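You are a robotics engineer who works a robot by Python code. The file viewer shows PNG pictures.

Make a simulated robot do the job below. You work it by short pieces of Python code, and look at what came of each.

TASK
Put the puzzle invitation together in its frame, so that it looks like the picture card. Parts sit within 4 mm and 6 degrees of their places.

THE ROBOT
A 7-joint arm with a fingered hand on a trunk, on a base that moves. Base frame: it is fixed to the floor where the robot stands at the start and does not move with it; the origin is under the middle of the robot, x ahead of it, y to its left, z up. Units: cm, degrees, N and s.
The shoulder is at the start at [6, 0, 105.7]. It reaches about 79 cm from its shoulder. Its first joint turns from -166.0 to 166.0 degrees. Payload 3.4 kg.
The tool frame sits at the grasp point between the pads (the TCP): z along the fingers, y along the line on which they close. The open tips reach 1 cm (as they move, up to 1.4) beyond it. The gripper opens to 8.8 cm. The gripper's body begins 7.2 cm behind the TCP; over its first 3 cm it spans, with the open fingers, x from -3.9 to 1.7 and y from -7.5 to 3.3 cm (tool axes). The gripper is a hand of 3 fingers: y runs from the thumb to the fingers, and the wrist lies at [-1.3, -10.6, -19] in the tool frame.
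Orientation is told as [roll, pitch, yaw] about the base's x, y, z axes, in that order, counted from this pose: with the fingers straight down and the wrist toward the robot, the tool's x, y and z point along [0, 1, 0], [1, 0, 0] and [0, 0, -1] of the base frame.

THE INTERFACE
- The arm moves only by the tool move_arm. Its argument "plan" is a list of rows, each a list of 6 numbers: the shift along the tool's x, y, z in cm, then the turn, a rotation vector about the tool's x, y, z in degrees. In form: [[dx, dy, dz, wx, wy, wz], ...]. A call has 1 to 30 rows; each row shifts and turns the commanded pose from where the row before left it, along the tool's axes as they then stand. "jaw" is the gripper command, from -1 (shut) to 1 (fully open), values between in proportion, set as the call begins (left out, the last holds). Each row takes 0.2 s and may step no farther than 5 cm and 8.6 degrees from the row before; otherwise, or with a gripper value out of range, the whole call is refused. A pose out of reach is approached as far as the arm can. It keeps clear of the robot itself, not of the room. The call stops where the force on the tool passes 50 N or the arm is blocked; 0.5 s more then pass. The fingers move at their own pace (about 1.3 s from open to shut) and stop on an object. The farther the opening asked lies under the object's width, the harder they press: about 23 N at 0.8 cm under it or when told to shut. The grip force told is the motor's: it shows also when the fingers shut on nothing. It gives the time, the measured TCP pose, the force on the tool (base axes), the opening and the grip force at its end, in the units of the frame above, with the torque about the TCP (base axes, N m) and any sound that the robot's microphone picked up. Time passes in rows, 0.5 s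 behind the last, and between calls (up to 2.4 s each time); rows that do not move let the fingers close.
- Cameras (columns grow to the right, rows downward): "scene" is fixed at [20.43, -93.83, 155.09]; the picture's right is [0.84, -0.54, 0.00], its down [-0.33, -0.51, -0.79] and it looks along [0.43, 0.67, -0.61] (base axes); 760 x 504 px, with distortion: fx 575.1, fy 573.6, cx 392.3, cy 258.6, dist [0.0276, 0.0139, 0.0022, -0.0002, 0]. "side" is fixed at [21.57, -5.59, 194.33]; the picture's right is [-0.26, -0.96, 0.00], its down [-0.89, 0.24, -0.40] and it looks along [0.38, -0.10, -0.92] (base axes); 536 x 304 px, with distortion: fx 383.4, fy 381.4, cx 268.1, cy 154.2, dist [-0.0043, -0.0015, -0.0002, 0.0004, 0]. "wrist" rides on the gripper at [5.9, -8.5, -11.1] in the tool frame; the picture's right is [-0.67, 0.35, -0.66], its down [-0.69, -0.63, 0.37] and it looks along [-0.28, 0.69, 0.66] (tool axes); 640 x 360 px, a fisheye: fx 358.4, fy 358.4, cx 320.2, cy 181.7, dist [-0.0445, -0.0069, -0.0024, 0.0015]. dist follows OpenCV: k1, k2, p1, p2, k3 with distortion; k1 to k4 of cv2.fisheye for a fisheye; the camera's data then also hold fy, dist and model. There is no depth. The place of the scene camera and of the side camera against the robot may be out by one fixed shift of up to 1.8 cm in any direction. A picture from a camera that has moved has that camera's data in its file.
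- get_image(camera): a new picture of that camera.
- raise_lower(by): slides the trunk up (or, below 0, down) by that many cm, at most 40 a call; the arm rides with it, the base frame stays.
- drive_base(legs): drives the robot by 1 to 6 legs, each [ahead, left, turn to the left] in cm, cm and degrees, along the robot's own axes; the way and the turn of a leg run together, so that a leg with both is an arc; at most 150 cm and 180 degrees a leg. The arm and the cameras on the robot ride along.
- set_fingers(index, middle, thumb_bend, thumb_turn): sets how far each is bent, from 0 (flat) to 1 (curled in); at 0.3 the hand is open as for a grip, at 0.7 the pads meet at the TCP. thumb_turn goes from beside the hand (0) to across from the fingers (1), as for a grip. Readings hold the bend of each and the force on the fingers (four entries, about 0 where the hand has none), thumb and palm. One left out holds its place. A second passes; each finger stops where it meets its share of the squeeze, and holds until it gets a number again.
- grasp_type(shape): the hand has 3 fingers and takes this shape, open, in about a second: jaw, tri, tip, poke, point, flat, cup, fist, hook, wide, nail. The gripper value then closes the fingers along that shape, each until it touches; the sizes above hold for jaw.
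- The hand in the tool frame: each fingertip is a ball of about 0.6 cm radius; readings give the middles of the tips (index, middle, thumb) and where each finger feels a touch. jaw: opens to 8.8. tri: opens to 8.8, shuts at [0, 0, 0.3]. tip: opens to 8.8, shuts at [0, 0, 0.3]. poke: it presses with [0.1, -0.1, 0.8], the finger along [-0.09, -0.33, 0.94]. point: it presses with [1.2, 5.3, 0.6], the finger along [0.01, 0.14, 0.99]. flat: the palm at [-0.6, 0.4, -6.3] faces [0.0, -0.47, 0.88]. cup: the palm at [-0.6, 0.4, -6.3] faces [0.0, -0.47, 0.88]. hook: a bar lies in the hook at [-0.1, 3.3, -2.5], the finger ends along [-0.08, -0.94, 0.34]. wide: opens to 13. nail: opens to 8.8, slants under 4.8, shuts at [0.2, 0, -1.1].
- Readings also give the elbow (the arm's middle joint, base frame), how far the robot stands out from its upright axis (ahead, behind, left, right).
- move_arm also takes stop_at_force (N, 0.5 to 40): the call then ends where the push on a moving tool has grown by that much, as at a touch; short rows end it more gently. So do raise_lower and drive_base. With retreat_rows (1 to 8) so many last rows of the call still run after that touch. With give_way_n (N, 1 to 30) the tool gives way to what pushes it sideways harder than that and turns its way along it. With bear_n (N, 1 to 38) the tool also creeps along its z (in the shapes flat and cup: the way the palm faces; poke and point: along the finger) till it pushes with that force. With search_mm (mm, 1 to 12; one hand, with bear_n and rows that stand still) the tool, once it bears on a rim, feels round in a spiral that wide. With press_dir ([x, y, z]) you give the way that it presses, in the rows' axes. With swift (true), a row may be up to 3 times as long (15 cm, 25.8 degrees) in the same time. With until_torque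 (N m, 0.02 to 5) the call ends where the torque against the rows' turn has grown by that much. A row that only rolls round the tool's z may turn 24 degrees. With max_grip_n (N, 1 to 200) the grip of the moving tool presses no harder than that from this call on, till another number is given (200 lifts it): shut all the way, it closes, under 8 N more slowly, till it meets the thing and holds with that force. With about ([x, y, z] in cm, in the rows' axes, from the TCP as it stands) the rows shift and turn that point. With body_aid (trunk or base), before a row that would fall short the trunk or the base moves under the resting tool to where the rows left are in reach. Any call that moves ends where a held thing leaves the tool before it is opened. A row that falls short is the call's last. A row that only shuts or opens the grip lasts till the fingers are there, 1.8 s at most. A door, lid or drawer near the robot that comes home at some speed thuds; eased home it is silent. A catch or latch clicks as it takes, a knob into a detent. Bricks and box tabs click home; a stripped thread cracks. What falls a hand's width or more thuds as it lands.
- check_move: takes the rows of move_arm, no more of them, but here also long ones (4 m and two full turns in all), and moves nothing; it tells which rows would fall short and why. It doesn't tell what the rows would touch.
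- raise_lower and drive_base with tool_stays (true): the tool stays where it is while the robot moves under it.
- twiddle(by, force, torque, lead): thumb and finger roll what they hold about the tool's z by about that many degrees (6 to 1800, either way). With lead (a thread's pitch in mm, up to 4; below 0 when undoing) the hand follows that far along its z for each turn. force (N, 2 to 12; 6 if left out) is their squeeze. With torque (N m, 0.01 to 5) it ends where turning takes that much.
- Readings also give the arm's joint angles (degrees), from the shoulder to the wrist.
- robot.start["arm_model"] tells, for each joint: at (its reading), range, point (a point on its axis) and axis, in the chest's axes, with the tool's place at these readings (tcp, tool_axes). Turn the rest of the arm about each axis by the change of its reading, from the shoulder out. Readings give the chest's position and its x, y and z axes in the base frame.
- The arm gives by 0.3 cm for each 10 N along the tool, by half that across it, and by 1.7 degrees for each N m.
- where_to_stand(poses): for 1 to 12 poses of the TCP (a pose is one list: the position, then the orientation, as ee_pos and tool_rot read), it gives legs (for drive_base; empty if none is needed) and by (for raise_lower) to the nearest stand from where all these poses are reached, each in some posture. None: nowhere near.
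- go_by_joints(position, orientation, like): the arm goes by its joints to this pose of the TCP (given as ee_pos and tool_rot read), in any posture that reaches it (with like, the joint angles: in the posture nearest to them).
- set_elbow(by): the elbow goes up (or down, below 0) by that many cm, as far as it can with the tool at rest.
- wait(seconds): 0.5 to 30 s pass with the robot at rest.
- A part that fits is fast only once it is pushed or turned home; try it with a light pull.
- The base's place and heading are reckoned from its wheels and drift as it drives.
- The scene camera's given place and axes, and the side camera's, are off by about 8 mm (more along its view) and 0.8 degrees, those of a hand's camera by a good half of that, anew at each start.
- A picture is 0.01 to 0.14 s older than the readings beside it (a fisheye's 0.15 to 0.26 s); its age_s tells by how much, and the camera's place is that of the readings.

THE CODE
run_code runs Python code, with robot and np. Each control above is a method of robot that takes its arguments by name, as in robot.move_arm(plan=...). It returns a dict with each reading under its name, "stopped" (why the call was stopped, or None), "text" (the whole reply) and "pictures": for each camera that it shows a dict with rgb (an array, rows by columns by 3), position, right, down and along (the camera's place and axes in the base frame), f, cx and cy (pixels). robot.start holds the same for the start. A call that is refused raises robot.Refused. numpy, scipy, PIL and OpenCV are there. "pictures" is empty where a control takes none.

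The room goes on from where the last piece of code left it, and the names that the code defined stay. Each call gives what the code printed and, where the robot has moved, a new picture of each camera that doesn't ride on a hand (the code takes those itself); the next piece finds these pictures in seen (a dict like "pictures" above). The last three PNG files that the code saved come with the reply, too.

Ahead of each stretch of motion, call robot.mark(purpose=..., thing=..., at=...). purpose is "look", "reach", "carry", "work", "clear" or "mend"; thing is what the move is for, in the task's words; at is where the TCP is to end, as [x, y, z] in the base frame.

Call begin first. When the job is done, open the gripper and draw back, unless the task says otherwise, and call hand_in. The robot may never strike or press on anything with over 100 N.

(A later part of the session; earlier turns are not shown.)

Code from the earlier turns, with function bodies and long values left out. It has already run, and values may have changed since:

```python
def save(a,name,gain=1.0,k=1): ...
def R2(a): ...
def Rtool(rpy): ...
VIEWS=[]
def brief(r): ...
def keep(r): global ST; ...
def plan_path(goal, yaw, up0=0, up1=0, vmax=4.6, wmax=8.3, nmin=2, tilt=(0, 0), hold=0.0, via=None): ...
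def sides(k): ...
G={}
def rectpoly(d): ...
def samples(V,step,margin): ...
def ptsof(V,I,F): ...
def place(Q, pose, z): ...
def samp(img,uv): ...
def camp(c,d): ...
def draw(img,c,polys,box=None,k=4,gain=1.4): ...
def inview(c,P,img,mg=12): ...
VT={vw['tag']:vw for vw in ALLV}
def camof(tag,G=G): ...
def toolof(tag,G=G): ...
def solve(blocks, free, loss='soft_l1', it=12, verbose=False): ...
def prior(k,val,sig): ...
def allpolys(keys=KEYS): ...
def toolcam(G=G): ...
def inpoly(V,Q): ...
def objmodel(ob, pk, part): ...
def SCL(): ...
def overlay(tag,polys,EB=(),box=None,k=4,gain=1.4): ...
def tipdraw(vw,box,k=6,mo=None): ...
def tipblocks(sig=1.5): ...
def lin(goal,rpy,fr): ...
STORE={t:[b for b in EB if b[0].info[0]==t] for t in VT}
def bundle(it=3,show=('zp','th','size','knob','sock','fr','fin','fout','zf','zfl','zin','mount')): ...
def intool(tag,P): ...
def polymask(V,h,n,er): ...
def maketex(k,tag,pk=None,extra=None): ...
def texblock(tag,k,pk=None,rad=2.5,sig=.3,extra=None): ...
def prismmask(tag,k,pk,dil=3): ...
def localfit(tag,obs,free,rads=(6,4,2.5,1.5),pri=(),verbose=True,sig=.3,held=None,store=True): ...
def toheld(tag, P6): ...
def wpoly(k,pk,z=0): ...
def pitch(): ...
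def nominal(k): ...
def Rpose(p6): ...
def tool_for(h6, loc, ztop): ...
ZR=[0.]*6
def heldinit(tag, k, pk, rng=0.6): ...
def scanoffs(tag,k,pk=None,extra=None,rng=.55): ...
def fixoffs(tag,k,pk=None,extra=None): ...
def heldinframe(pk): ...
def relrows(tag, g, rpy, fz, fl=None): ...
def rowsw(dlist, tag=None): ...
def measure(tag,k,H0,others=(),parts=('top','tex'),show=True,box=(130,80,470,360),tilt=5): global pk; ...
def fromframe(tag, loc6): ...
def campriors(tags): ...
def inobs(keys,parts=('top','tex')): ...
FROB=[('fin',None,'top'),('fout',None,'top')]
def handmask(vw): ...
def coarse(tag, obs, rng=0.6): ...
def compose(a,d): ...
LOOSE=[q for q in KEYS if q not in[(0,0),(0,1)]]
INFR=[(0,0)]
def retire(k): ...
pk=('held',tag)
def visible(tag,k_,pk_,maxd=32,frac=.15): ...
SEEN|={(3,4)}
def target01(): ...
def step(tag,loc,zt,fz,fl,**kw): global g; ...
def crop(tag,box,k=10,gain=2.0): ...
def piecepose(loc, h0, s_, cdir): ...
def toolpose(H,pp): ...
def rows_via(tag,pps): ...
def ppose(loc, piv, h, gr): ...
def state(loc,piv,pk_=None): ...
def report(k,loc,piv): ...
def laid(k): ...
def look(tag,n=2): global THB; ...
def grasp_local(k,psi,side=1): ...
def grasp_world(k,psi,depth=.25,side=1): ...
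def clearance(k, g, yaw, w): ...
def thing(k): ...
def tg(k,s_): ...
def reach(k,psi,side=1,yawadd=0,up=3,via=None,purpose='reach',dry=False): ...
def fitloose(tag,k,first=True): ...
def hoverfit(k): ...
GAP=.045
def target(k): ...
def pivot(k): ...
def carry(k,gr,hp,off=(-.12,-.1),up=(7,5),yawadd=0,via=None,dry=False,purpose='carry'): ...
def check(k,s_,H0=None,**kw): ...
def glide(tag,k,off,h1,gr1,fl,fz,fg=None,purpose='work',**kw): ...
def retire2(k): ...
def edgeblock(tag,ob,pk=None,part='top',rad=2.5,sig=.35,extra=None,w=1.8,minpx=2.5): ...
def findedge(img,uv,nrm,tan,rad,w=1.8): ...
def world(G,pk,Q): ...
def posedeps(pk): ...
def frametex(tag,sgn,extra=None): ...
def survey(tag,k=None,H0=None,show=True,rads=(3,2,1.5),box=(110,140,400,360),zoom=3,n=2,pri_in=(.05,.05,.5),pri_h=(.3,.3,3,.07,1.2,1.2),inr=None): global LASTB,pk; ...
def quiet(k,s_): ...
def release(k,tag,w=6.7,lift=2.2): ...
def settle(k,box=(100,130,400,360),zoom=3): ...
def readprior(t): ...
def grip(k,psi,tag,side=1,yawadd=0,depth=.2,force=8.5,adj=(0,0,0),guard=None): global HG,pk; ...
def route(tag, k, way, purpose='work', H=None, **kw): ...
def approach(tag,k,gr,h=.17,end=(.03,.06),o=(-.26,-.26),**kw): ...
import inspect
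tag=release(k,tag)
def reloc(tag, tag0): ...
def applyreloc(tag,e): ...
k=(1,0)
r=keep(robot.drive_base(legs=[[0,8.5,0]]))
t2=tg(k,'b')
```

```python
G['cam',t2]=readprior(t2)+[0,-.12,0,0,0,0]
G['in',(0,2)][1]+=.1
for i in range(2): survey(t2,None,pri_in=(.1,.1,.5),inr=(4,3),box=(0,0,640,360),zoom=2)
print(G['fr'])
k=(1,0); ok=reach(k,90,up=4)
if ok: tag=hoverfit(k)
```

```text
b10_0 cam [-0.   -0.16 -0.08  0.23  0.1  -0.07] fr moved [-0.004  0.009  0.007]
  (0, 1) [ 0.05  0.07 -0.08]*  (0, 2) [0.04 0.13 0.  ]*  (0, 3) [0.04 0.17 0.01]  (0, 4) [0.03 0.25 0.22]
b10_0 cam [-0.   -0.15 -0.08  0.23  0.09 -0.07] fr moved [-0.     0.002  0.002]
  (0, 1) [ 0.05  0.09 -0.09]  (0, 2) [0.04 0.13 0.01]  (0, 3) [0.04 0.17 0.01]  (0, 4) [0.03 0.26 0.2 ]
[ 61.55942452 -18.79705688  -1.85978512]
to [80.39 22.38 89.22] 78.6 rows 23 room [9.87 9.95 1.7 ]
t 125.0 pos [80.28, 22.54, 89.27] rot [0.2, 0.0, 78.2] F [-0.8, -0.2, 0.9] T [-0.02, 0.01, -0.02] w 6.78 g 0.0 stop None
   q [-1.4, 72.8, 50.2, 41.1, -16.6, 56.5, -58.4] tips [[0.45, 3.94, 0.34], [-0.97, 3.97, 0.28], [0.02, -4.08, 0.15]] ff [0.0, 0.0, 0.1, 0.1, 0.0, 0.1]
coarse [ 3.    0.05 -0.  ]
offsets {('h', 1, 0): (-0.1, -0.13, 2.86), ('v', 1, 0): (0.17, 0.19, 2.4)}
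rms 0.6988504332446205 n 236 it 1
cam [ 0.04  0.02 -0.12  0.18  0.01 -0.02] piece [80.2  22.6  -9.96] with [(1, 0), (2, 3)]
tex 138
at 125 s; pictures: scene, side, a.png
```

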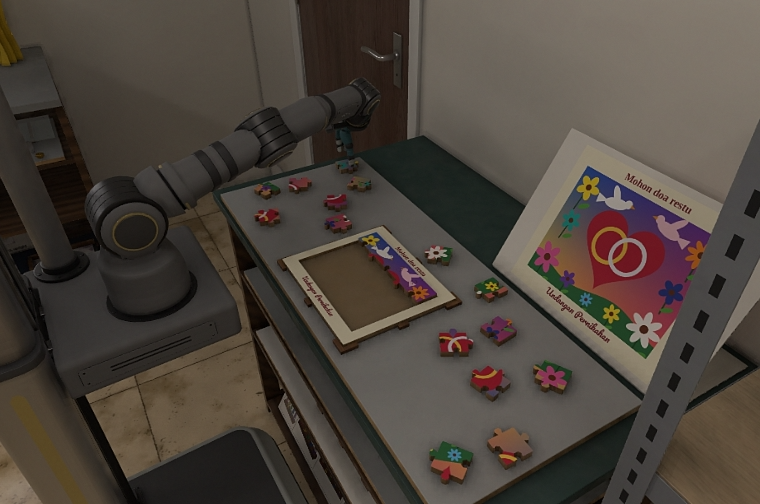

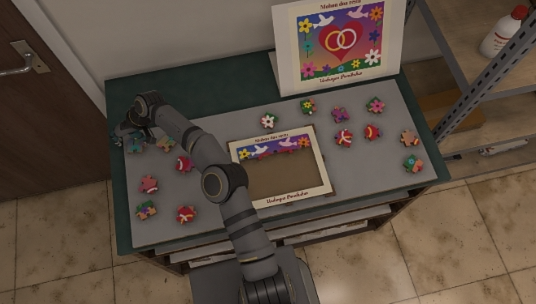

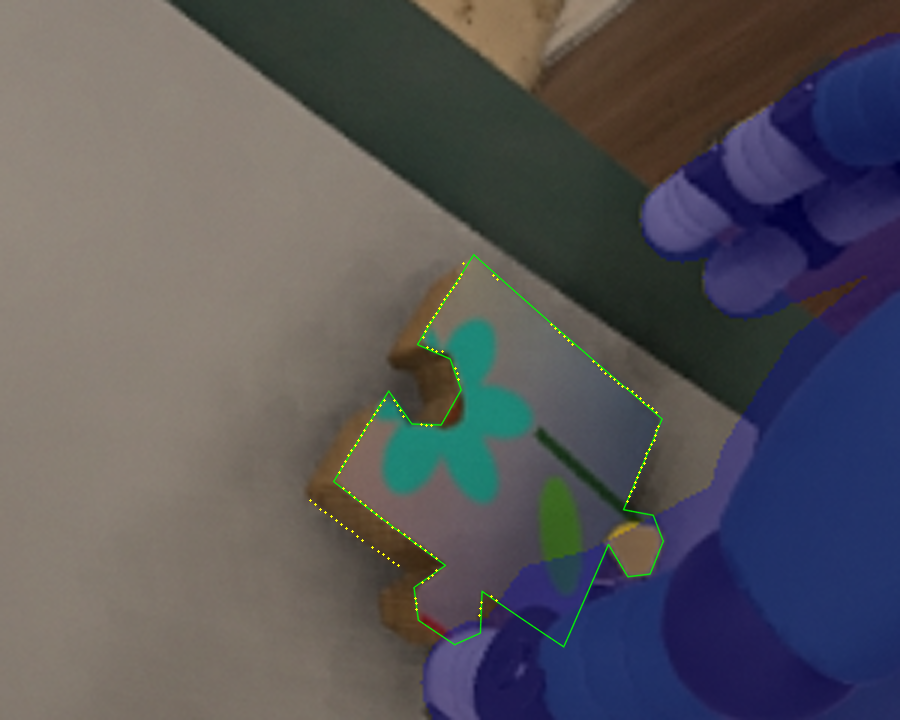

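```python
def grip(k,psi,tag,side=1,yawadd=0,depth=.2,force=8.5,adj=(0,0,0),guard=None):
    global pk,HG
    g,yaw,w=grasp_world(k,psi,depth,side); yaw+=yawadd+adj[2]; g=g+Rtool([0,0,yaw])@[adj[0],adj[1],0]
    robot.mark(purpose='reach',thing=thing(k),at=g.tolist())
    kw={'stop_at_force':guard} if guard else {}
    r=keep(robot.move_arm(plan=relrows(tag,g+[0,0,.04],[0,0,yaw],[.25,.6,.88,1],[.55,1,1,1]),**kw)); brief(r)
    if r['stopped']: return False
    tag=tg(k,'p'); look(tag); lo=[q for q in LOOSE if (q in SEEN and visible(tag,q,q,30,.3)) or q==k]
    localfit(tag,[(q,q,'top') for q in lo]+[(k,k,'tex'),(k,k,'bot')],[],rads=(6,3,1.5),verbose=False)
    R,p=toolof(tag); e=(g-p)@R; print('to go',np.round(e,3))
    if np.abs(e).max()>.45: return False
    r=keep(robot.move_arm(plan=[[float(e[0])*.8,float(e[1])*.5,float(e[2])*(.9 if e[2]>0 else .6),0,0,0]]+[ZR]*5,jaw=-1,max_grip_n=force))
    if r['finger forces'][4]<4: r=keep(robot.wait(seconds=.5))
    brief(r); print('  touch',r.get('touch'))
    tag=tg(k,'g'); v=look(tag); pk=('held',tag); H0=toheld(tag,np.r_[G[k],G['zp']]); lo.remove(k); best=None
    for dd in(0,-.25,-.5,.25):
        G[pk]=H0+[dd,0,0,0,0,0]; G['cam',tag]=readprior(tag)
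        localfit(tag,[(q,q,'top') for q in lo]+[(k,pk,'top'),(k,pk,'tex'),(k,pk,'bot')],[pk],held=(k,pk),rads=(5,3,1.5),pri=[prior(pk,G[pk],[.5,.5,5,.1,2,2])],verbose=False)
        sc_=sum(np.sum(1/(1+b[0](G)**2)) for b in STORE[tag] if b[0].info[1]==k)
        if best is None or sc_>best[0]: best=(sc_,G[pk].copy(),G['cam',tag].copy())
    STORE.pop(tag); G[pk]=best[1]; G['cam',tag]=best[2]
    HG=G[pk].copy(); dep=np.array(r['fingertips'])[:,2]+HG[3]; print('held',np.round(HG,2),'depth',np.round(dep,2),'score',round(best[0]))
    save(overlay(tag,[(wpoly(k,pk),(0,255,0))],(),(200,160,400,360),3),'a.png')
    return dep.mean()>.15 and r['width']>w-1.0
print(ST['finger forces'])
ok=grip(k,90,tag,depth=.18); print(ok)
```

```text
[0.0, 0.0, 0.1, 0.1, 0.0, 0.1]
t 126.1 pos [80.35, 22.46, 86.73] rot [-0.3, 0.1, 80.5] F [-0.3, 0.2, -0.6] T [0.01, 0.0, -0.02] w 6.78 g 0.1 stop None
   q [-2.4, 76.2, 50.2, 38.3, -16.8, 57.0, -62.2] tips [[0.45, 3.94, 0.34], [-0.97, 3.97, 0.28], [0.02, -4.08, 0.15]] ff [0.1, 0.1, 0.0, 0.1, 0.0, 0.0]
to go [-0.002 -0.195  0.334]
t 127.4 pos [80.43, 22.17, 86.58] rot [-0.3, 0.1, 80.5] F [0.3, 0.8, 0.3] T [0.0, 0.03, 0.0] w 5.07 g 8.4 stop None
   q [-1.9, 76.2, 50.1, 39.1, -16.8, 56.4, -62.4] tips [[0.6, 3.13, 0.4], [-0.94, 3.25, 0.34], [-0.04, -3.14, 0.29]] ff [4.5, 3.0, 0.0, 0.0, 7.6, 0.0]
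  touch [[0.49, 2.79, 0.33], [-0.89, 2.81, 0.38], [0.02, -2.67, 0.33]]
held [  0.46   0.29 -90.73   0.13   0.23   0.31] depth [0.53 0.47 0.42] score 207
True
at 127 s; pictures: scene, side, a.png
```

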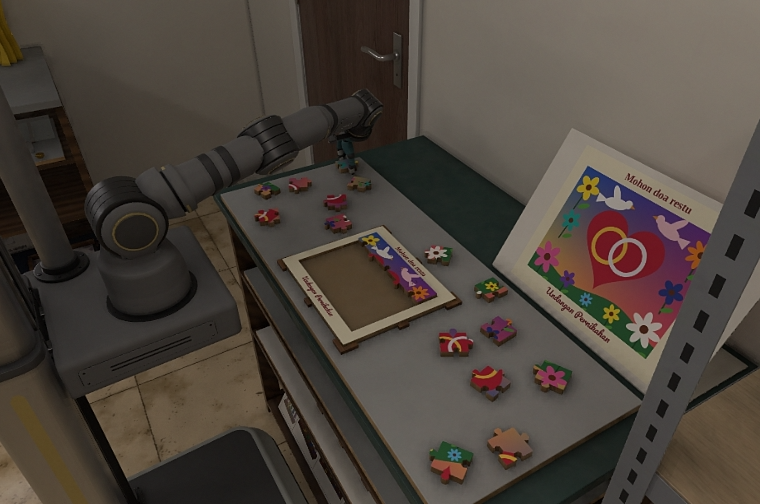

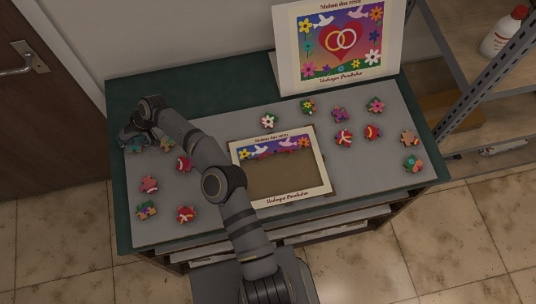

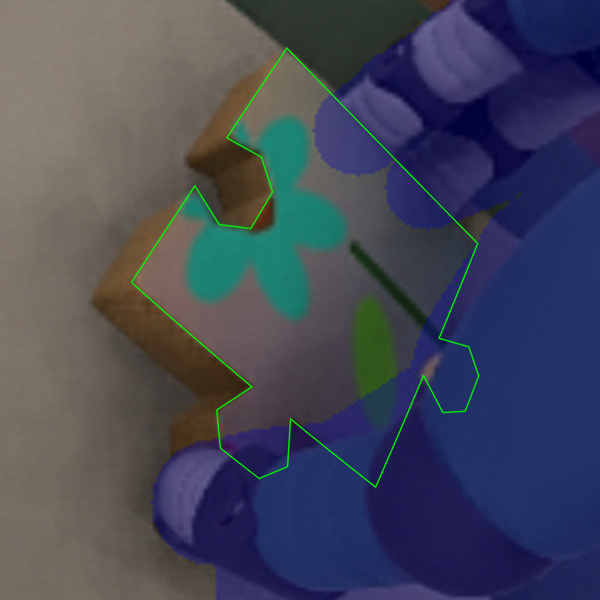

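```python
g1=[.12,.13]
G['in',(0,0)]=np.array([6.62,9.21,-.05])
ok=carry(k,g1,.95,off=(-.3,-.3),up=(6,5))
if ok: tag=check(k,'c',H0=HG,box=(0,0,640,360),zoom=2)
```

```text
to [ 63.94 -10.54  88.91] [-7.3 -7.1 89.3] rows 12 1.48
t 130.1 pos [63.83, -10.67, 88.98] rot [-7.0, -7.1, 89.0] F [0.4, -0.1, 0.2] T [0.0, -0.01, 0.03] w 5.06 g 8.3 stop None
   q [79.2, 59.1, 69.8, 105.5, -11.9, 56.4, -102.8] tips [[0.6, 3.13, 0.4], [-0.94, 3.25, 0.34], [0.06, -3.08, 0.24]] ff [5.0, 2.9, 0.1, 0.0, 7.9, 0.1]
c10_0 cam [ 0.11  0.25  0.35  0.16 -0.02  0.05] fr moved [-0.001 -0.005 -0.003]
  (0, 0) [ 0.04  0.03 -0.05]
  held [  0.5    0.26 -90.36   0.12   0.1   -0.86] sd [0.009 0.005 0.066 0.012] score 203 [('top', 72), ('tex', 128), ('bot', 51)]
  off [-0.361 -0.076 -0.378] h 1.385 slope [0.135 0.131] corners TR,TL,BL,BR [1.12 1.71 1.12 0.53]
at 130 s; pictures: scene, side, a.png
```

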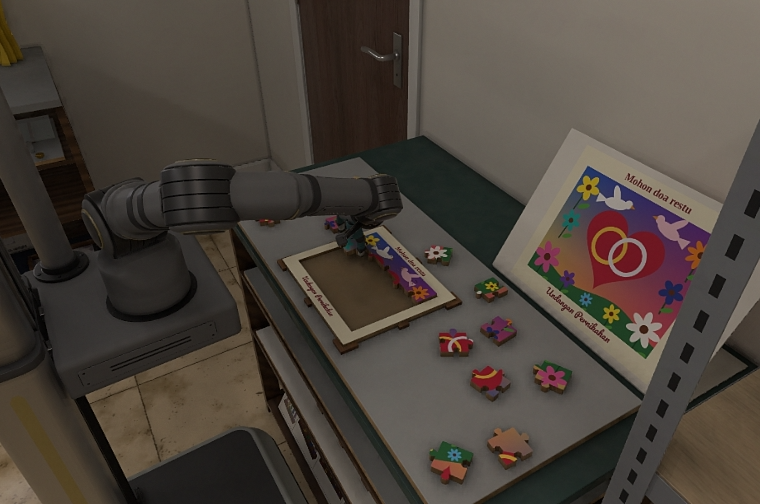

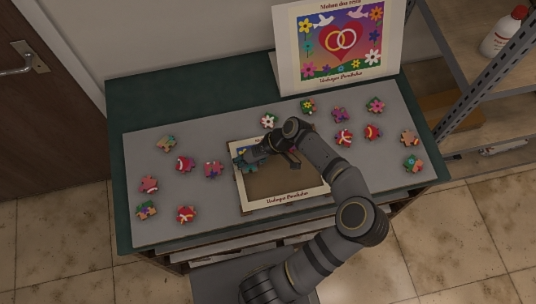

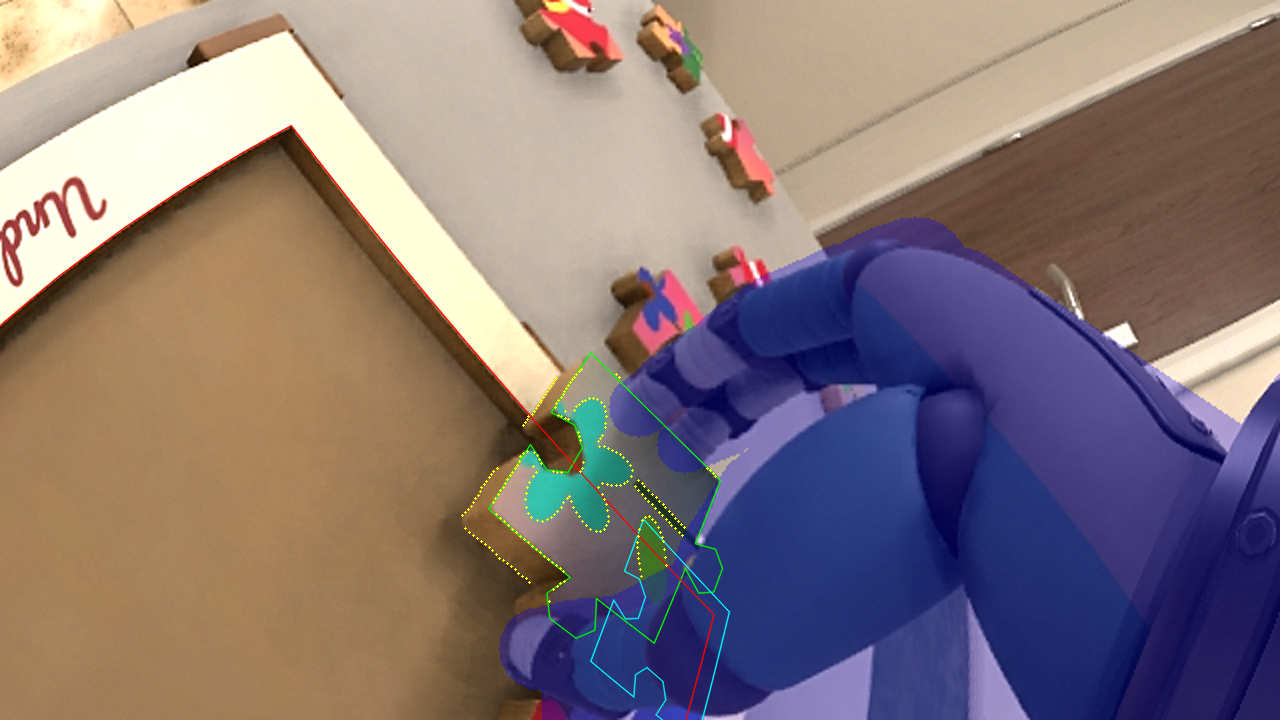

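```python
held=(k,pk); ex=prismmask(tag,*held); c0=G['cam',tag].copy()
def testfit(obs,free=(),pri=(),ps=[.5]*3+[.3]*3):
    G['cam',tag]=c0.copy()
    for rad in(3,2,1.5):
        B=[edgeblock(tag,ob,p_,pt,rad=rad,sig=.4,extra=ex) for ob,p_,pt in obs]; B=[b for b in B if b]
        sd=solve(B+[prior(('cam',tag),readprior(tag),ps)]+list(pri),[('cam',tag)]+list(free),it=5)
    print(np.round(G['cam',tag]-readprior(tag),2),'sd',np.round(sd['cam',tag],3),[(b[0].info[1:3],len(b[0].info[3]),round(float(np.std(b[0](G))*.4),2)) for b in B]); report(k,target(k),pivot(k)); return B
B=testfit(FROB)
B=testfit(FROB+[('fin',None,'bot')])
sv={q:G[q].copy() for q in LOOSE}; lo=[(2,2),(1,3),(2,3),(3,1),(2,4)]
B=testfit(FROB+[(q,q,'top') for q in lo],lo,[prior(q,G[q],[.3,.3,2]) for q in lo])
print({q:np.round(G[q]-sv[q],2) for q in lo})
save(overlay(tag,[],B,(0,0,640,360),2,1.0),'a.png')
for q in lo: G[q]=sv[q]
print([ (v['tag'],np.round(G['cam',v['tag']]-readprior(v['tag']),2).tolist()) for v in VIEWS if 'st' in v and v['tag'][1:3]=='00' and ('cam',v['tag']) in G])
im=VT[tag]['img']; print(im[60,165],im[100,190],im[40,130])
```

```text
[ 0.11  0.25  0.35  0.17 -0.04  0.05] sd [0.006 0.021 0.02  0.076 0.049 0.039] [(('fin', 'top'), 170, 0.06), (('fout', 'top'), 201, 0.11)]
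  off [-0.36  -0.081 -0.377] h 1.393 slope [0.136 0.131] corners TR,TL,BL,BR [1.13 1.72 1.13 0.54]
[0.08 0.42 0.22 0.08 0.15 0.21] sd [0.006 0.019 0.017 0.077 0.048 0.038] [(('fin', 'top'), 168, 0.11), (('fout', 'top'), 198, 0.13), (('fin', 'bot'), 130, 0.31)]
  off [-0.402  0.093 -0.202] h 1.25 slope [0.132 0.13 ] corners TR,TL,BL,BR [0.99 1.57 1.   0.41]
[ 0.11  0.24  0.36  0.17 -0.05  0.04] sd [0.006 0.018 0.019 0.047 0.041 0.033] [(('fin', 'top'), 170, 0.06), (('fout', 'top'), 201, 0.11), (((2, 2), 'top'), 36, 0.26), (((1, 3), 'top'), 27, 0.17), (((2, 3), 'top'), 47, 0.36), (((3, 1), 'top'), 34, 0.37), (((2, 4), 'top'), 57, 0.4)]
  off [-0.359 -0.086 -0.384] h 1.397 slope [0.136 0.131] corners TR,TL,BL,BR [1.13 1.72 1.13 0.54]
{(2, 2): array([-0.05,  0.03,  2.02]), (1, 3): array([-0.03,  0.05,  0.06]), (2, 3): array([-0.08, -0.04, -0.83]), (3, 1): array([-0.15, -0.06,  0.32]), (2, 4): array([-0.  ,  0.03,  0.67])}
[]
[168.  150.5 121.5] [166.  149.5 120.5] [173.5 156.5 127.5]
at 130 s; pictures: a.png
```

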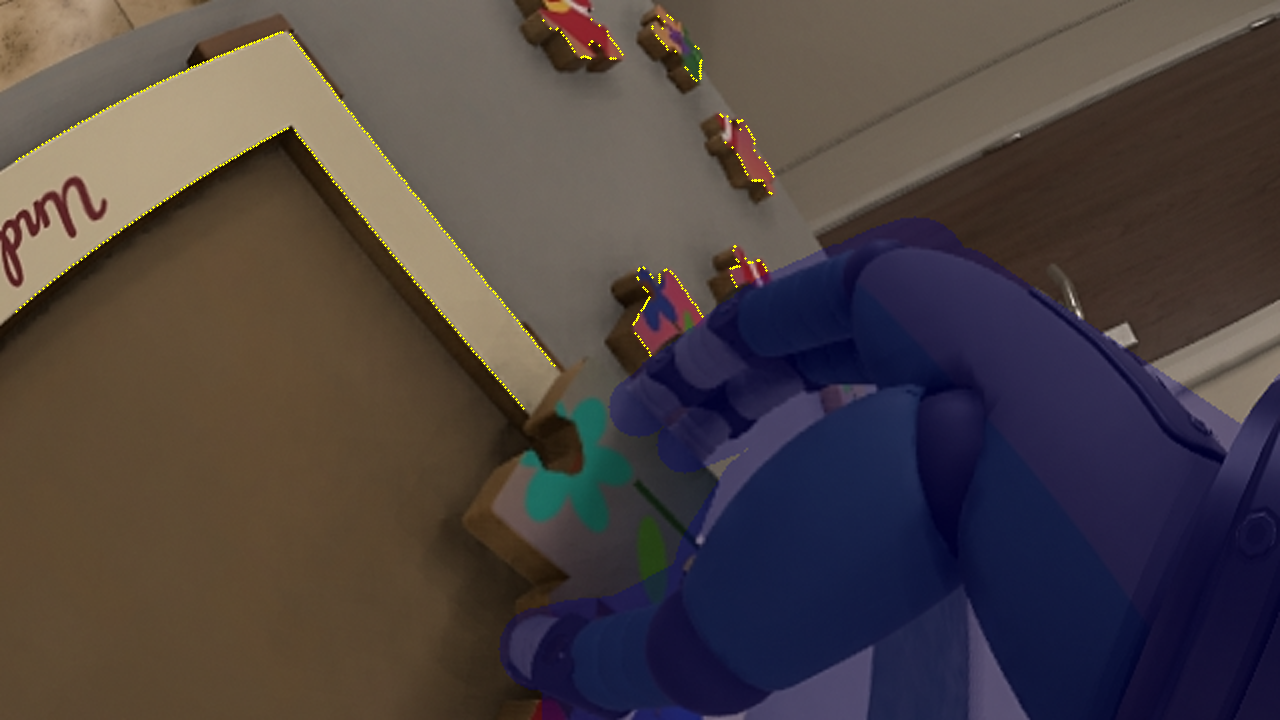

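```python
G['cam',tag]=c0.copy()
r=approach(tag,k,g1,h=.2,end=(.0,.05),o=(-.26,-.14)); tag=check(k,'d')
```

```text
t 131.6 pos [64.1, -10.49, 88.0] rot [-6.3, -6.9, 88.9] F [-0.6, -0.4, -0.2] T [0.0, 0.0, 0.01] w 5.06 g 8.1 stop None
   q [76.9, 60.2, 68.0, 104.2, -12.6, 55.8, -102.4] tips [[0.6, 3.13, 0.4], [-0.94, 3.25, 0.34], [0.02, -3.09, 0.32]] ff [4.9, 3.3, 0.0, 0.0, 8.2, 0.0]
d10_0 cam [ 0.01  0.04 -0.05  0.04  0.05  0.06] fr moved [-0.002 -0.003 -0.003]
  
  held [  0.5    0.26 -90.5    0.1    0.16  -1.11] sd [0.011 0.006 0.071 0.014] score 171 [('top', 79), ('tex', 128)]
  off [-0.068 -0.082 -0.5  ] h -0.046 slope [0.127 0.126] corners TR,TL,BL,BR [-0.3   0.27 -0.28 -0.85]
at 132 s; pictures: scene, side, a.png
```

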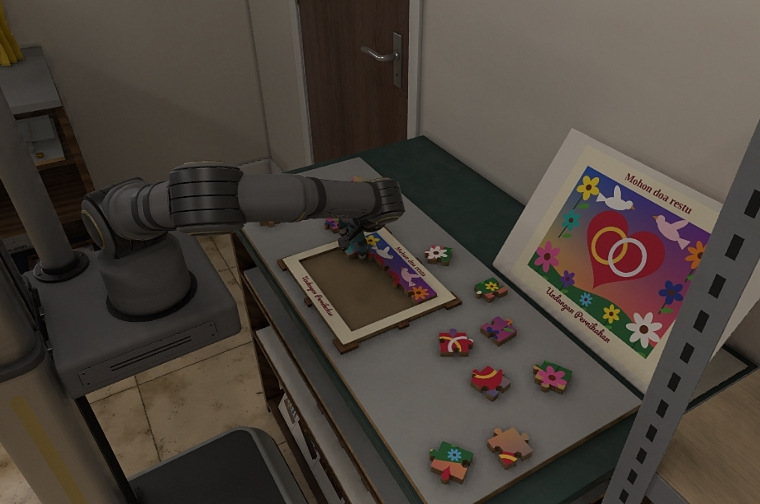

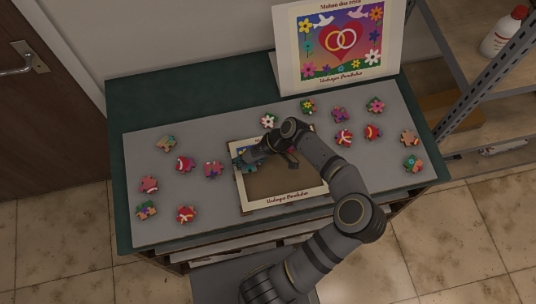

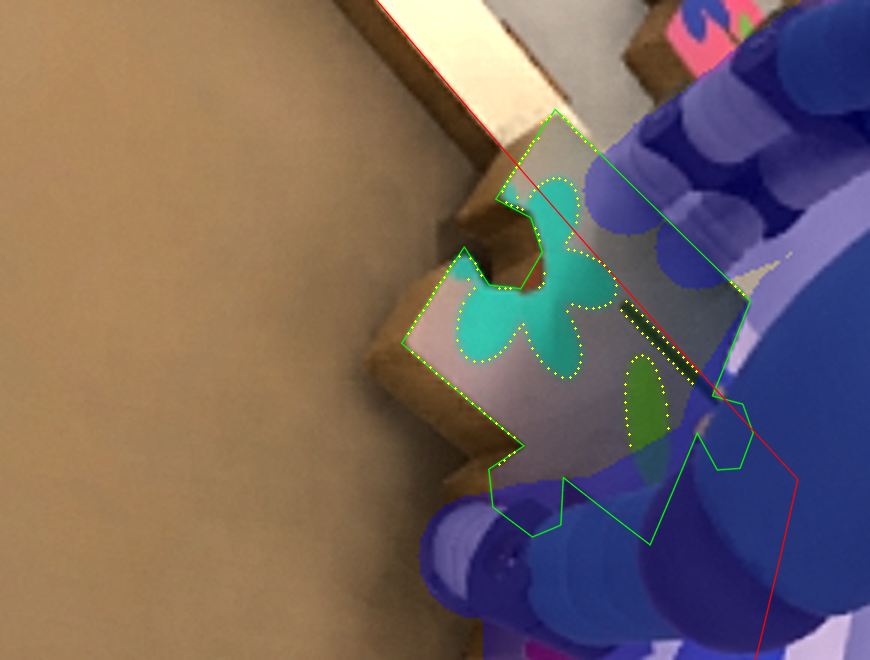

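```python
LASTOFF=c0-readprior('c10_0')
def camlock(tag,obs,held):
    best=None; rp=readprior(tag)
    for o in[LASTOFF,np.zeros(6),np.r_[0,0,.3,0,0,0],np.r_[0,0,-.3,0,0,0],np.r_[0,.3,.15,0,0,0],np.r_[0,-.3,.15,0,0,0]]:
        G['cam',tag]=rp+o; localfit(tag,obs,[],rads=(6,3,1.5),held=held,verbose=False)
        B=STORE.pop(tag); sc_=sum(np.sum(1/(1+b[0](G)**2)) for b in B)
        if best is None or sc_>best[0]: best=(sc_,G['cam',tag].copy())
    G['cam',tag]=best[1]; return best[0]
src=inspect.getsource(survey)
src=src.replace("localfit(tag,base+inobs(ins),[],rads=(7,4),held=held,verbose=False,store=False)","lock=camlock(tag,base+inobs(ins),held)")
src=src.replace("global pk,LASTB","global pk,LASTB,LASTOFF").replace("    print(tag,'cam',","    LASTOFF=G['cam',tag]-readprior(tag)\n    print(tag,'lock %.0f'%lock,'cam',")
SRC={'survey':src}; exec(src)
Hc=G['held','c10_0'].copy()
survey(tag,k,Hc); report(k,target(k),pivot(k))
```

```text
Traceback (most recent call last):
  File "code97", line 5, in camlock
    G['cam',tag]=rp+o; localfit(tag,obs,[],rads=(6,3,1.5),held=held,verbose=False)
                       ~~~~~~~~^^^^^^^^^^^^^^^^^^^^^^^^^^^^^^^^^^^^^^^^^^^^^^^^^^^
  File "code22", line 58, in localfit
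    B.append(texblock(tag,ob,pk,rad,sg,e) if part=='tex' else edgeblock(tag,ob,pk,part,rad=rad,sig=sg*(1.5 if ob in('fin','fout') or part=='bot' else 1),extra=e))
                                                              ~~~~~~~~~^^^^^^^^^^^^^^^^^^^^^^^^^^^^^^^^^^^^^^^^^^^^^^^^^^^^^^^^^^^^^^^^^^^^^^^^^^^^^^^^^^^^^^^^^^
  File "code66", line 34, in edgeblock
    e=refsample((Q-n*np.maximum(.12,2*pxs))[None]+cellc(ob))[0]
      ~~~~~~~~~^^^^^^^^^^^^^^^^^^^^^^^^^^^^^^^^^^^^^^^^^^^^^
  File "code6", line 19, in refsample
    u=(m+Wc/2-XY[...,1]/(5*PW)*Wc-.5+2).astype(np.float32); v=(m+Hc/2-XY[...,0]/(4*PH)*Hc-.5+1).astype(np.float32)
                                                                      ~~~~~~~~~~~~~~~~^~~
ValueError: operands could not be broadcast together with shapes (1,66) (6,)
at 132 s; pictures: none, as the robot has not moved
```

```python
import linecache
L=linecache.getlines('code6')
Hc=880
import dis,types
def gl(co):
    s_={i.argval for i in dis.get_instructions(co) if i.opname=='LOAD_GLOBAL'}
    for c_ in co.co_consts:
        if isinstance(c_,types.CodeType): s_|=gl(c_)
    return s_
USED=set()
for n_,f_ in list(globals().items()):
    if isinstance(f_,types.FunctionType) and f_.__code__.co_filename.startswith(('code','<string')): USED|=gl(f_.__code__)
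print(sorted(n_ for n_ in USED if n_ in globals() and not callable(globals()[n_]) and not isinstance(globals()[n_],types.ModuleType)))
survey(tag,k,G['held','c10_0'].copy()); report(k,target(k),pivot(k))
```

```text
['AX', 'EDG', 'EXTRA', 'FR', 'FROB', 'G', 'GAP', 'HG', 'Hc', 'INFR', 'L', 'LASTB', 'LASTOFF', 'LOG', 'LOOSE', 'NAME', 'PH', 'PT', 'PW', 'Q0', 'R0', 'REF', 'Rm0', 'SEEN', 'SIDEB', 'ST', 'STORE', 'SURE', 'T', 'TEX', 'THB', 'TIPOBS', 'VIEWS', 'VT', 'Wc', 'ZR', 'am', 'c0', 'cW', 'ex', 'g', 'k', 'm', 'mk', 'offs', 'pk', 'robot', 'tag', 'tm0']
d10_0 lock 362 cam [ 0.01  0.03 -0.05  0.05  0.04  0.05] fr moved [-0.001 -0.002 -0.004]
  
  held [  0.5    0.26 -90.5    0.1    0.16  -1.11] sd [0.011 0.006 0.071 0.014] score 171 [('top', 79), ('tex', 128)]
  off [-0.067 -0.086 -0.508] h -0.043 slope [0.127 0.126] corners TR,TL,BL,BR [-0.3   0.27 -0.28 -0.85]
at 132 s; pictures: a.png
```

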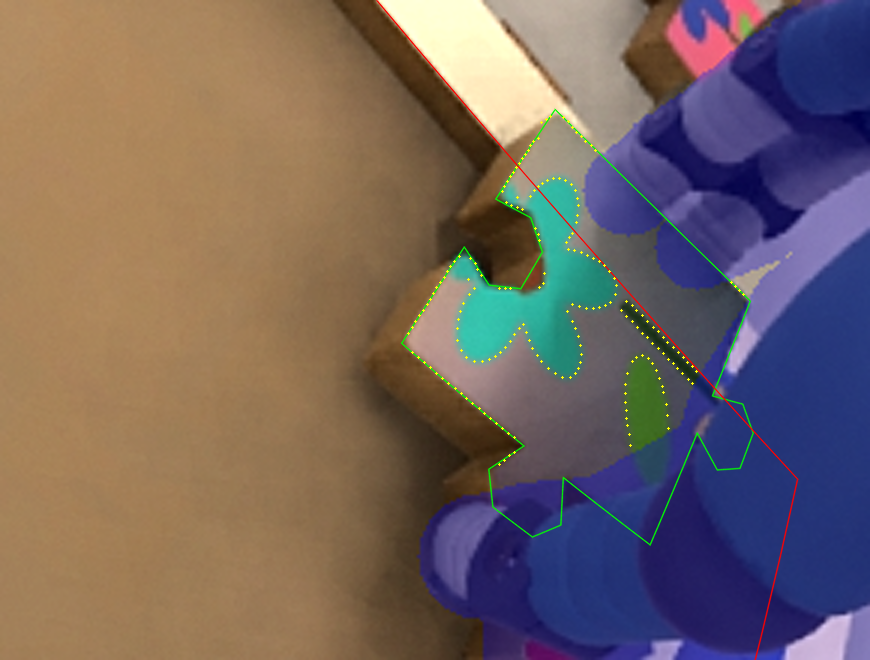

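```python
for i in range(3):
    r=robot.get_image(camera='wrist'); p_=r['pictures']['wrist']; print(r.get('time'),p_['position'],p_.get('age_s'),[n_ for n_ in r])
for n_,f_ in list(globals().items()):
    if isinstance(f_,types.FunctionType) and f_.__code__.co_filename.startswith(('code','<string')) and gl(f_.__code__)&{'L','T','g','am','mk'}: print(n_,gl(f_.__code__)&{'L','T','g','am','mk'})
tag=check(k,'d')
```

```text
None [ 56.95 -19.85  97.21] 0.215 ['stopped', 'text', 'taken', 'pictures']
None [ 56.95 -19.85  97.21] 0.215 ['stopped', 'text', 'taken', 'pictures']
None [ 56.95 -19.85  97.21] 0.215 ['stopped', 'text', 'taken', 'pictures']
cost {'mk', 'T', 'L'}
fk {'am'}
fitref {'mk', 'L'}
step {'g'}
d10_1 lock 362 cam [ 0.01  0.03 -0.05  0.05  0.04  0.05] fr moved [-0.001 -0.001 -0.003]
  
  held [  0.5    0.27 -90.51   0.1    0.13  -1.11] sd [0.011 0.006 0.071 0.014] score 172 [('top', 79), ('tex', 128)]
  off [-0.069 -0.091 -0.514] h -0.039 slope [0.127 0.126] corners TR,TL,BL,BR [-0.29  0.27 -0.28 -0.84]
at 132 s; pictures: a.png
```

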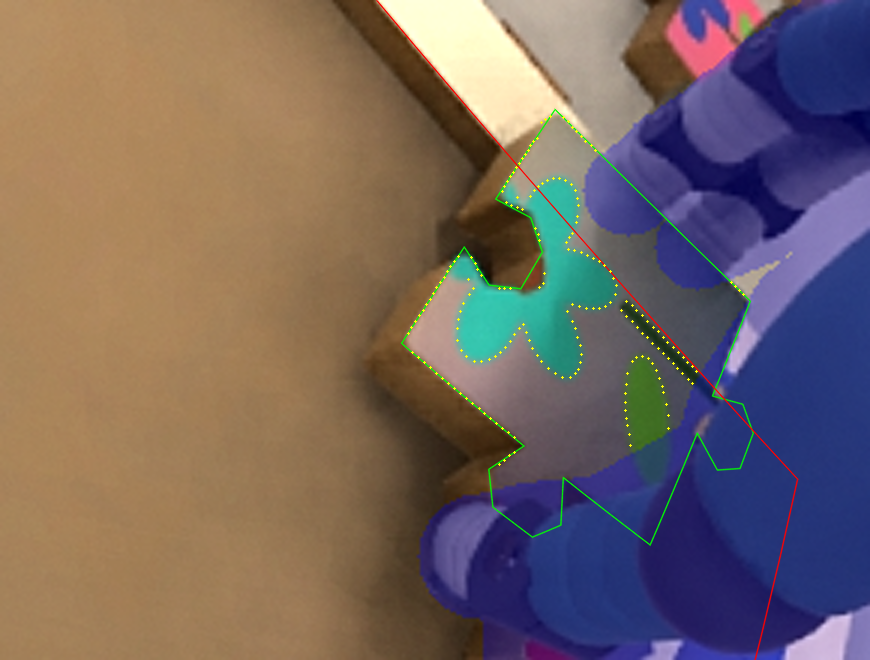

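```python
print(r['taken'],r['text'][:300])
robot.mark(purpose='work',thing=thing(k),at=ST['ee_pos'])
r=keep(robot.wait(seconds=.5)); brief(r); tag=check(k,'d')
```

```text
taken
t 132.1 pos [64.08, -10.5, 87.97] rot [-6.3, -6.9, 88.9] F [-0.3, 0.5, 0.4] T [-0.02, -0.02, -0.01] w 5.06 g 8.1 stop None
   q [76.9, 60.2, 68.0, 104.3, -12.6, 55.8, -102.5] tips [[0.6, 3.13, 0.4], [-0.94, 3.25, 0.34], [0.02, -3.09, 0.32]] ff [4.9, 3.5, 0.0, 0.1, 8.3, 0.0]
d10_2 lock 358 cam [ 0.06  0.01 -0.05  0.05  0.05  0.08] fr moved [-0.002 -0.001 -0.001]
  
  held [  0.5    0.27 -90.36   0.1    0.2   -1.82] sd [0.011 0.006 0.071 0.014] score 172 [('top', 80), ('tex', 128)]
  off [-0.03  -0.119 -0.416] h -0.04 slope [0.139 0.127] corners TR,TL,BL,BR [-0.3   0.27 -0.33 -0.9 ]
at 132 s; pictures: scene, side, a.png
```

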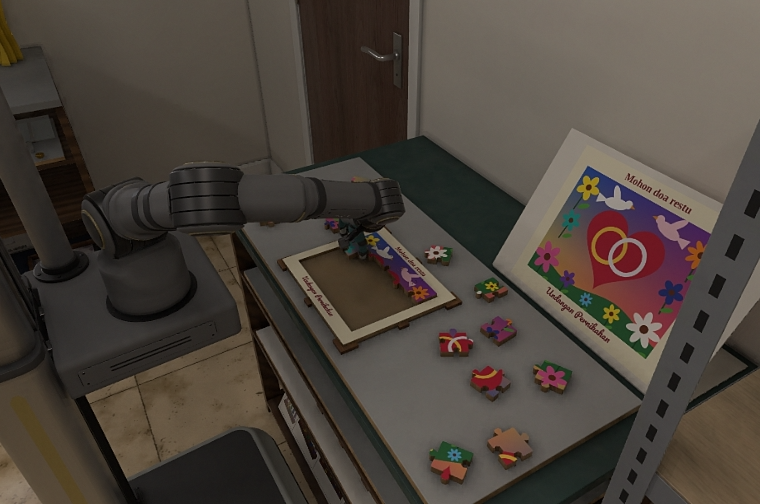

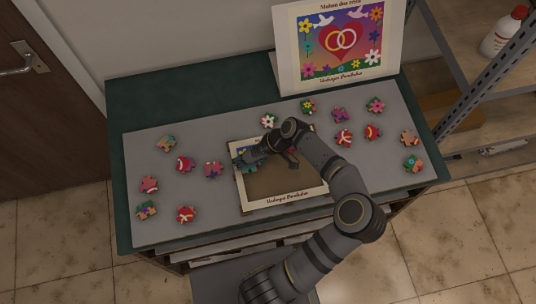

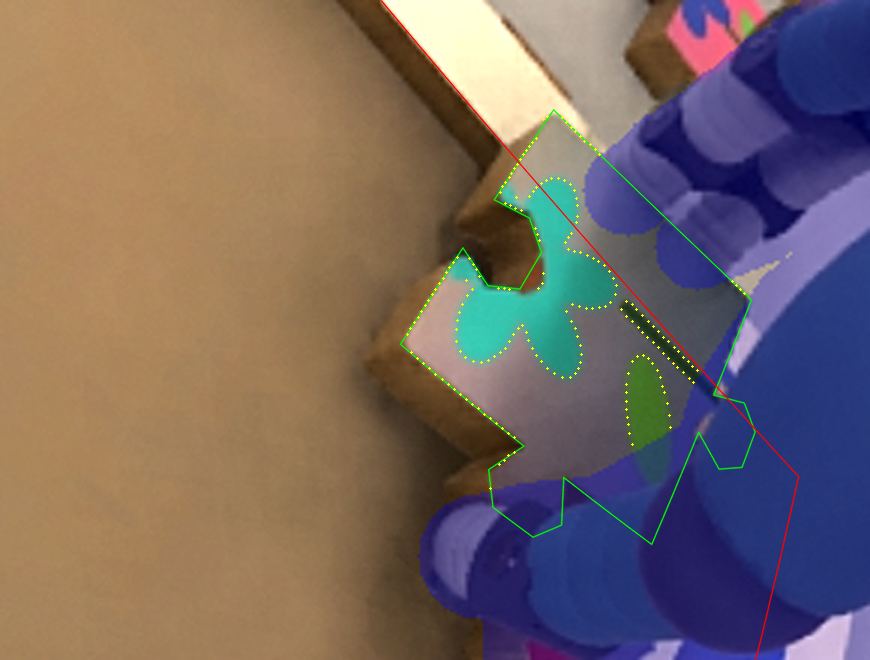

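```python
def patch(f,*pairs):
    s_=SRC.get(f.__name__) or inspect.getsource(f)
    for a,b in pairs:
        assert a in s_,a
        s_=s_.replace(a,b)
    SRC[f.__name__]=s_; exec(s_,globals())
patch(glide,("plan=rows_via(tag,pps)","plan=rows_via(tag,pps)+[ZR]"))
patch(route,("plan=rows_from(tp,start=(p,R))","plan=rows_from(tp,start=(p,R))+[ZR]"))
patch(carry,("(rows+[ZR])[:30]","(rows+[ZR,ZR])[:30]"))
patch(reach,("(rows+[ZR])[:30]","(rows+[ZR,ZR])[:30]"))
patch(grip,("[.25,.6,.88,1],[.55,1,1,1])","[.3,.68,.92,1],[.55,1,1,1])+[ZR]"))
r=glide(tag,k,(-.01,.01),.05,(.13,.12),[.4,1],[1,1]); tag=check(k,'e')
```

```text
t 132.8 pos [64.13, -10.39, 88.02] rot [-5.6, -6.7, 88.9] F [-0.2, -0.4, -0.7] T [0.01, 0.03, 0.01] w 5.06 g 8.2 stop None
   q [76.4, 59.9, 67.8, 103.9, -12.5, 56.3, -101.9] tips [[0.6, 3.13, 0.4], [-0.94, 3.25, 0.34], [0.02, -3.09, 0.32]] ff [4.9, 3.4, 0.0, 0.0, 8.3, 0.1]
e10_0 lock 363 cam [ 0.03 -0.09 -0.06  0.26 -0.62  0.02] fr moved [ 0.002  0.003 -0.005]
  
  held [  0.5    0.26 -90.39   0.1    0.09  -1.19] sd [0.011 0.006 0.071 0.014] score 173 [('top', 80), ('tex', 128)]
  off [-0.068 -0.123 -0.379] h -0.017 slope [0.127 0.125] corners TR,TL,BL,BR [-0.27  0.29 -0.26 -0.82]
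at 133 s; pictures: scene, side, a.png
```

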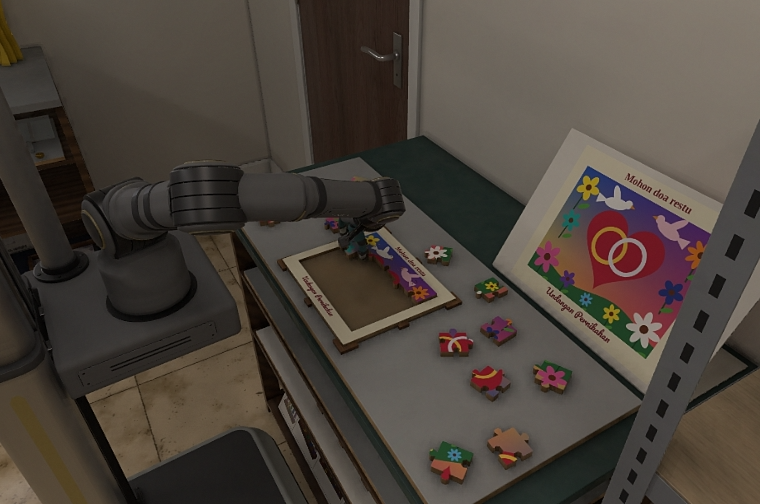

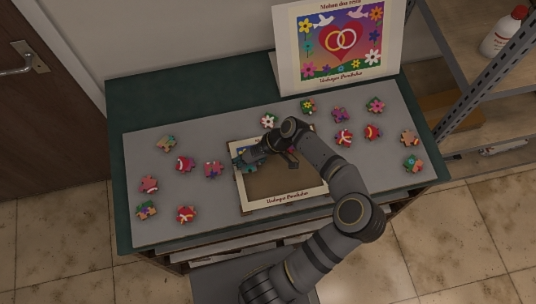

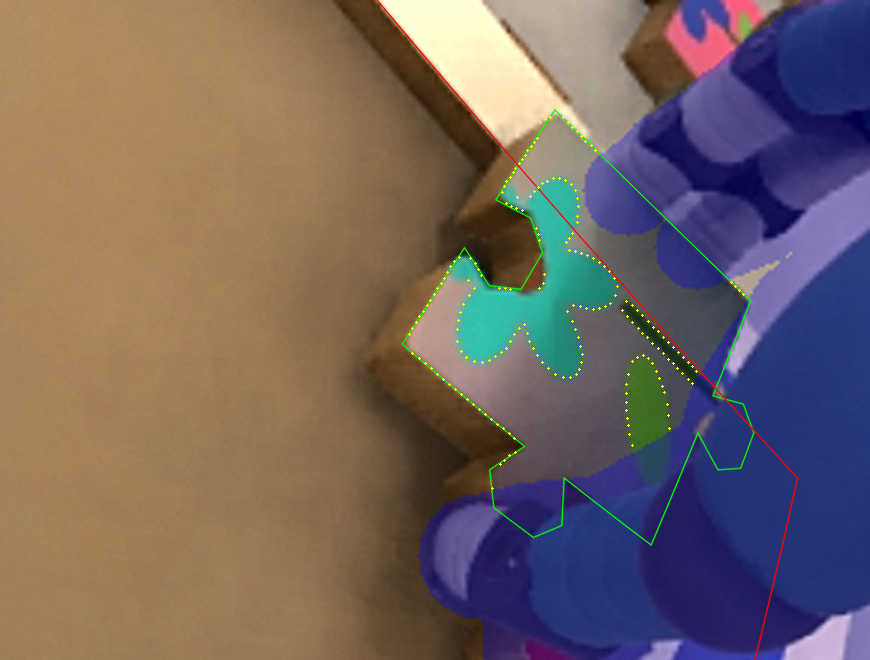

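```python
r=glide(tag,k,(-.01,.0),.05,(.127,.125),[.4,1],[1,1]); tag=check(k,'e')
```

```text
t 133.6 pos [64.29, -10.05, 88.12] rot [-5.6, -6.6, 88.8] F [0.2, 0.3, -0.4] T [-0.01, 0.01, 0.02] w 5.0 g 8.6 stop None
   q [76.2, 59.8, 67.9, 103.8, -12.4, 56.2, -101.5] tips [[0.47, 3.22, 0.3], [-0.94, 3.25, 0.34], [0.12, -3.13, 0.34]] ff [5.5, 2.7, 0.0, 0.0, 8.3, 0.0]
e10_1 lock 373 cam [ 0.08 -0.1  -0.06  0.18  0.01 -0.04] fr moved [-0.002  0.     0.002]
  
  held [  0.48   0.28 -91.6    0.14   0.41  -0.01] sd [0.011 0.006 0.071 0.014] score 165 [('top', 72), ('tex', 128)]
  off [ 0.024  0.026 -1.588] h 0.068 slope [0.093 0.129] corners TR,TL,BL,BR [-0.18  0.4  -0.01 -0.59]
at 134 s; pictures: scene, side, a.png
```

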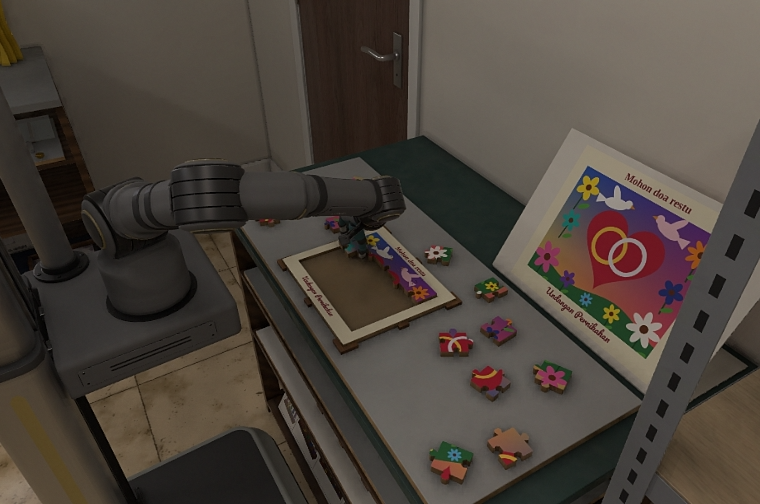

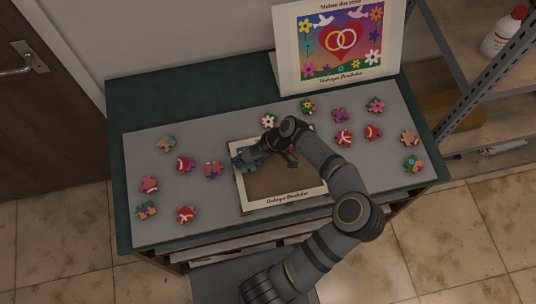

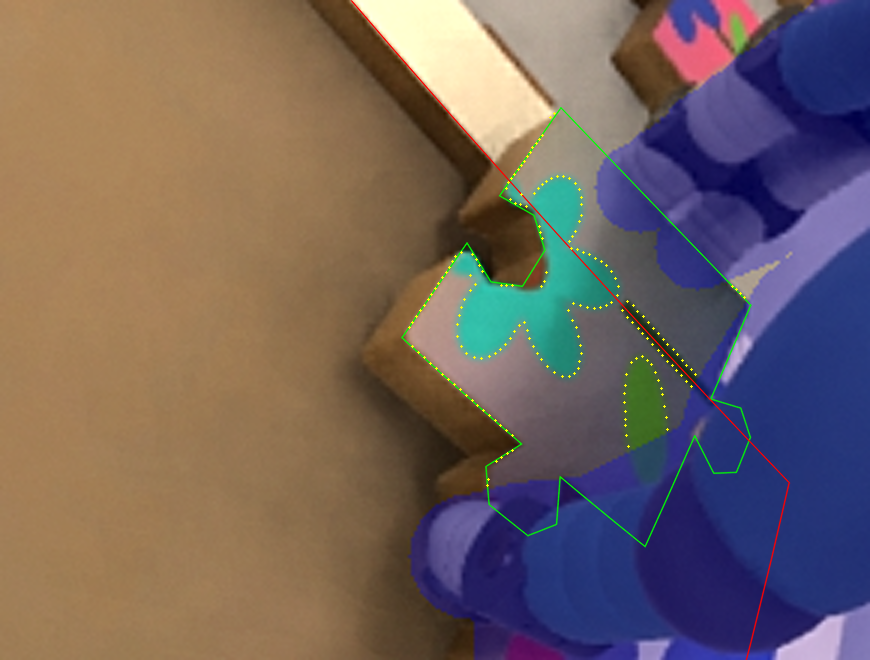

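```python
HU=G['held','e10_0'].copy()
r=route(tag,k,[(-.04,.03,.03,(.125,.125)),(-.05,.01,-.08,(.12,.12)),(-.05,.0,-.17,(.11,.11))],H=HU,stop_at_force=4); tag=check(k,'f')
```

```text
t 134.7 pos [64.05, -10.29, 87.62] rot [-5.5, -6.3, 88.7] F [0.0, 0.7, 0.7] T [0.0, -0.02, 0.0] w 4.99 g 8.5 stop None
   q [76.1, 59.8, 67.5, 104.2, -12.7, 55.8, -101.6] tips [[0.47, 3.22, 0.3], [-0.94, 3.25, 0.34], [-0.02, -3.05, 0.31]] ff [5.5, 3.0, 0.0, 0.0, 8.4, 0.1]
f10_0 lock 364 cam [ 0.06 -0.02  0.12  0.29 -0.04  0.08] fr moved [-0.     0.    -0.002]
  
  held [  0.49   0.25 -90.4    0.13   0.27  -0.43] sd [0.011 0.006 0.071 0.014] score 170 [('top', 78), ('tex', 127)]
  off [-0.085 -0.01  -0.393] h -0.203 slope [0.102 0.12 ] corners TR,TL,BL,BR [-0.44  0.1  -0.34 -0.88]
at 135 s; pictures: scene, side, a.png
```

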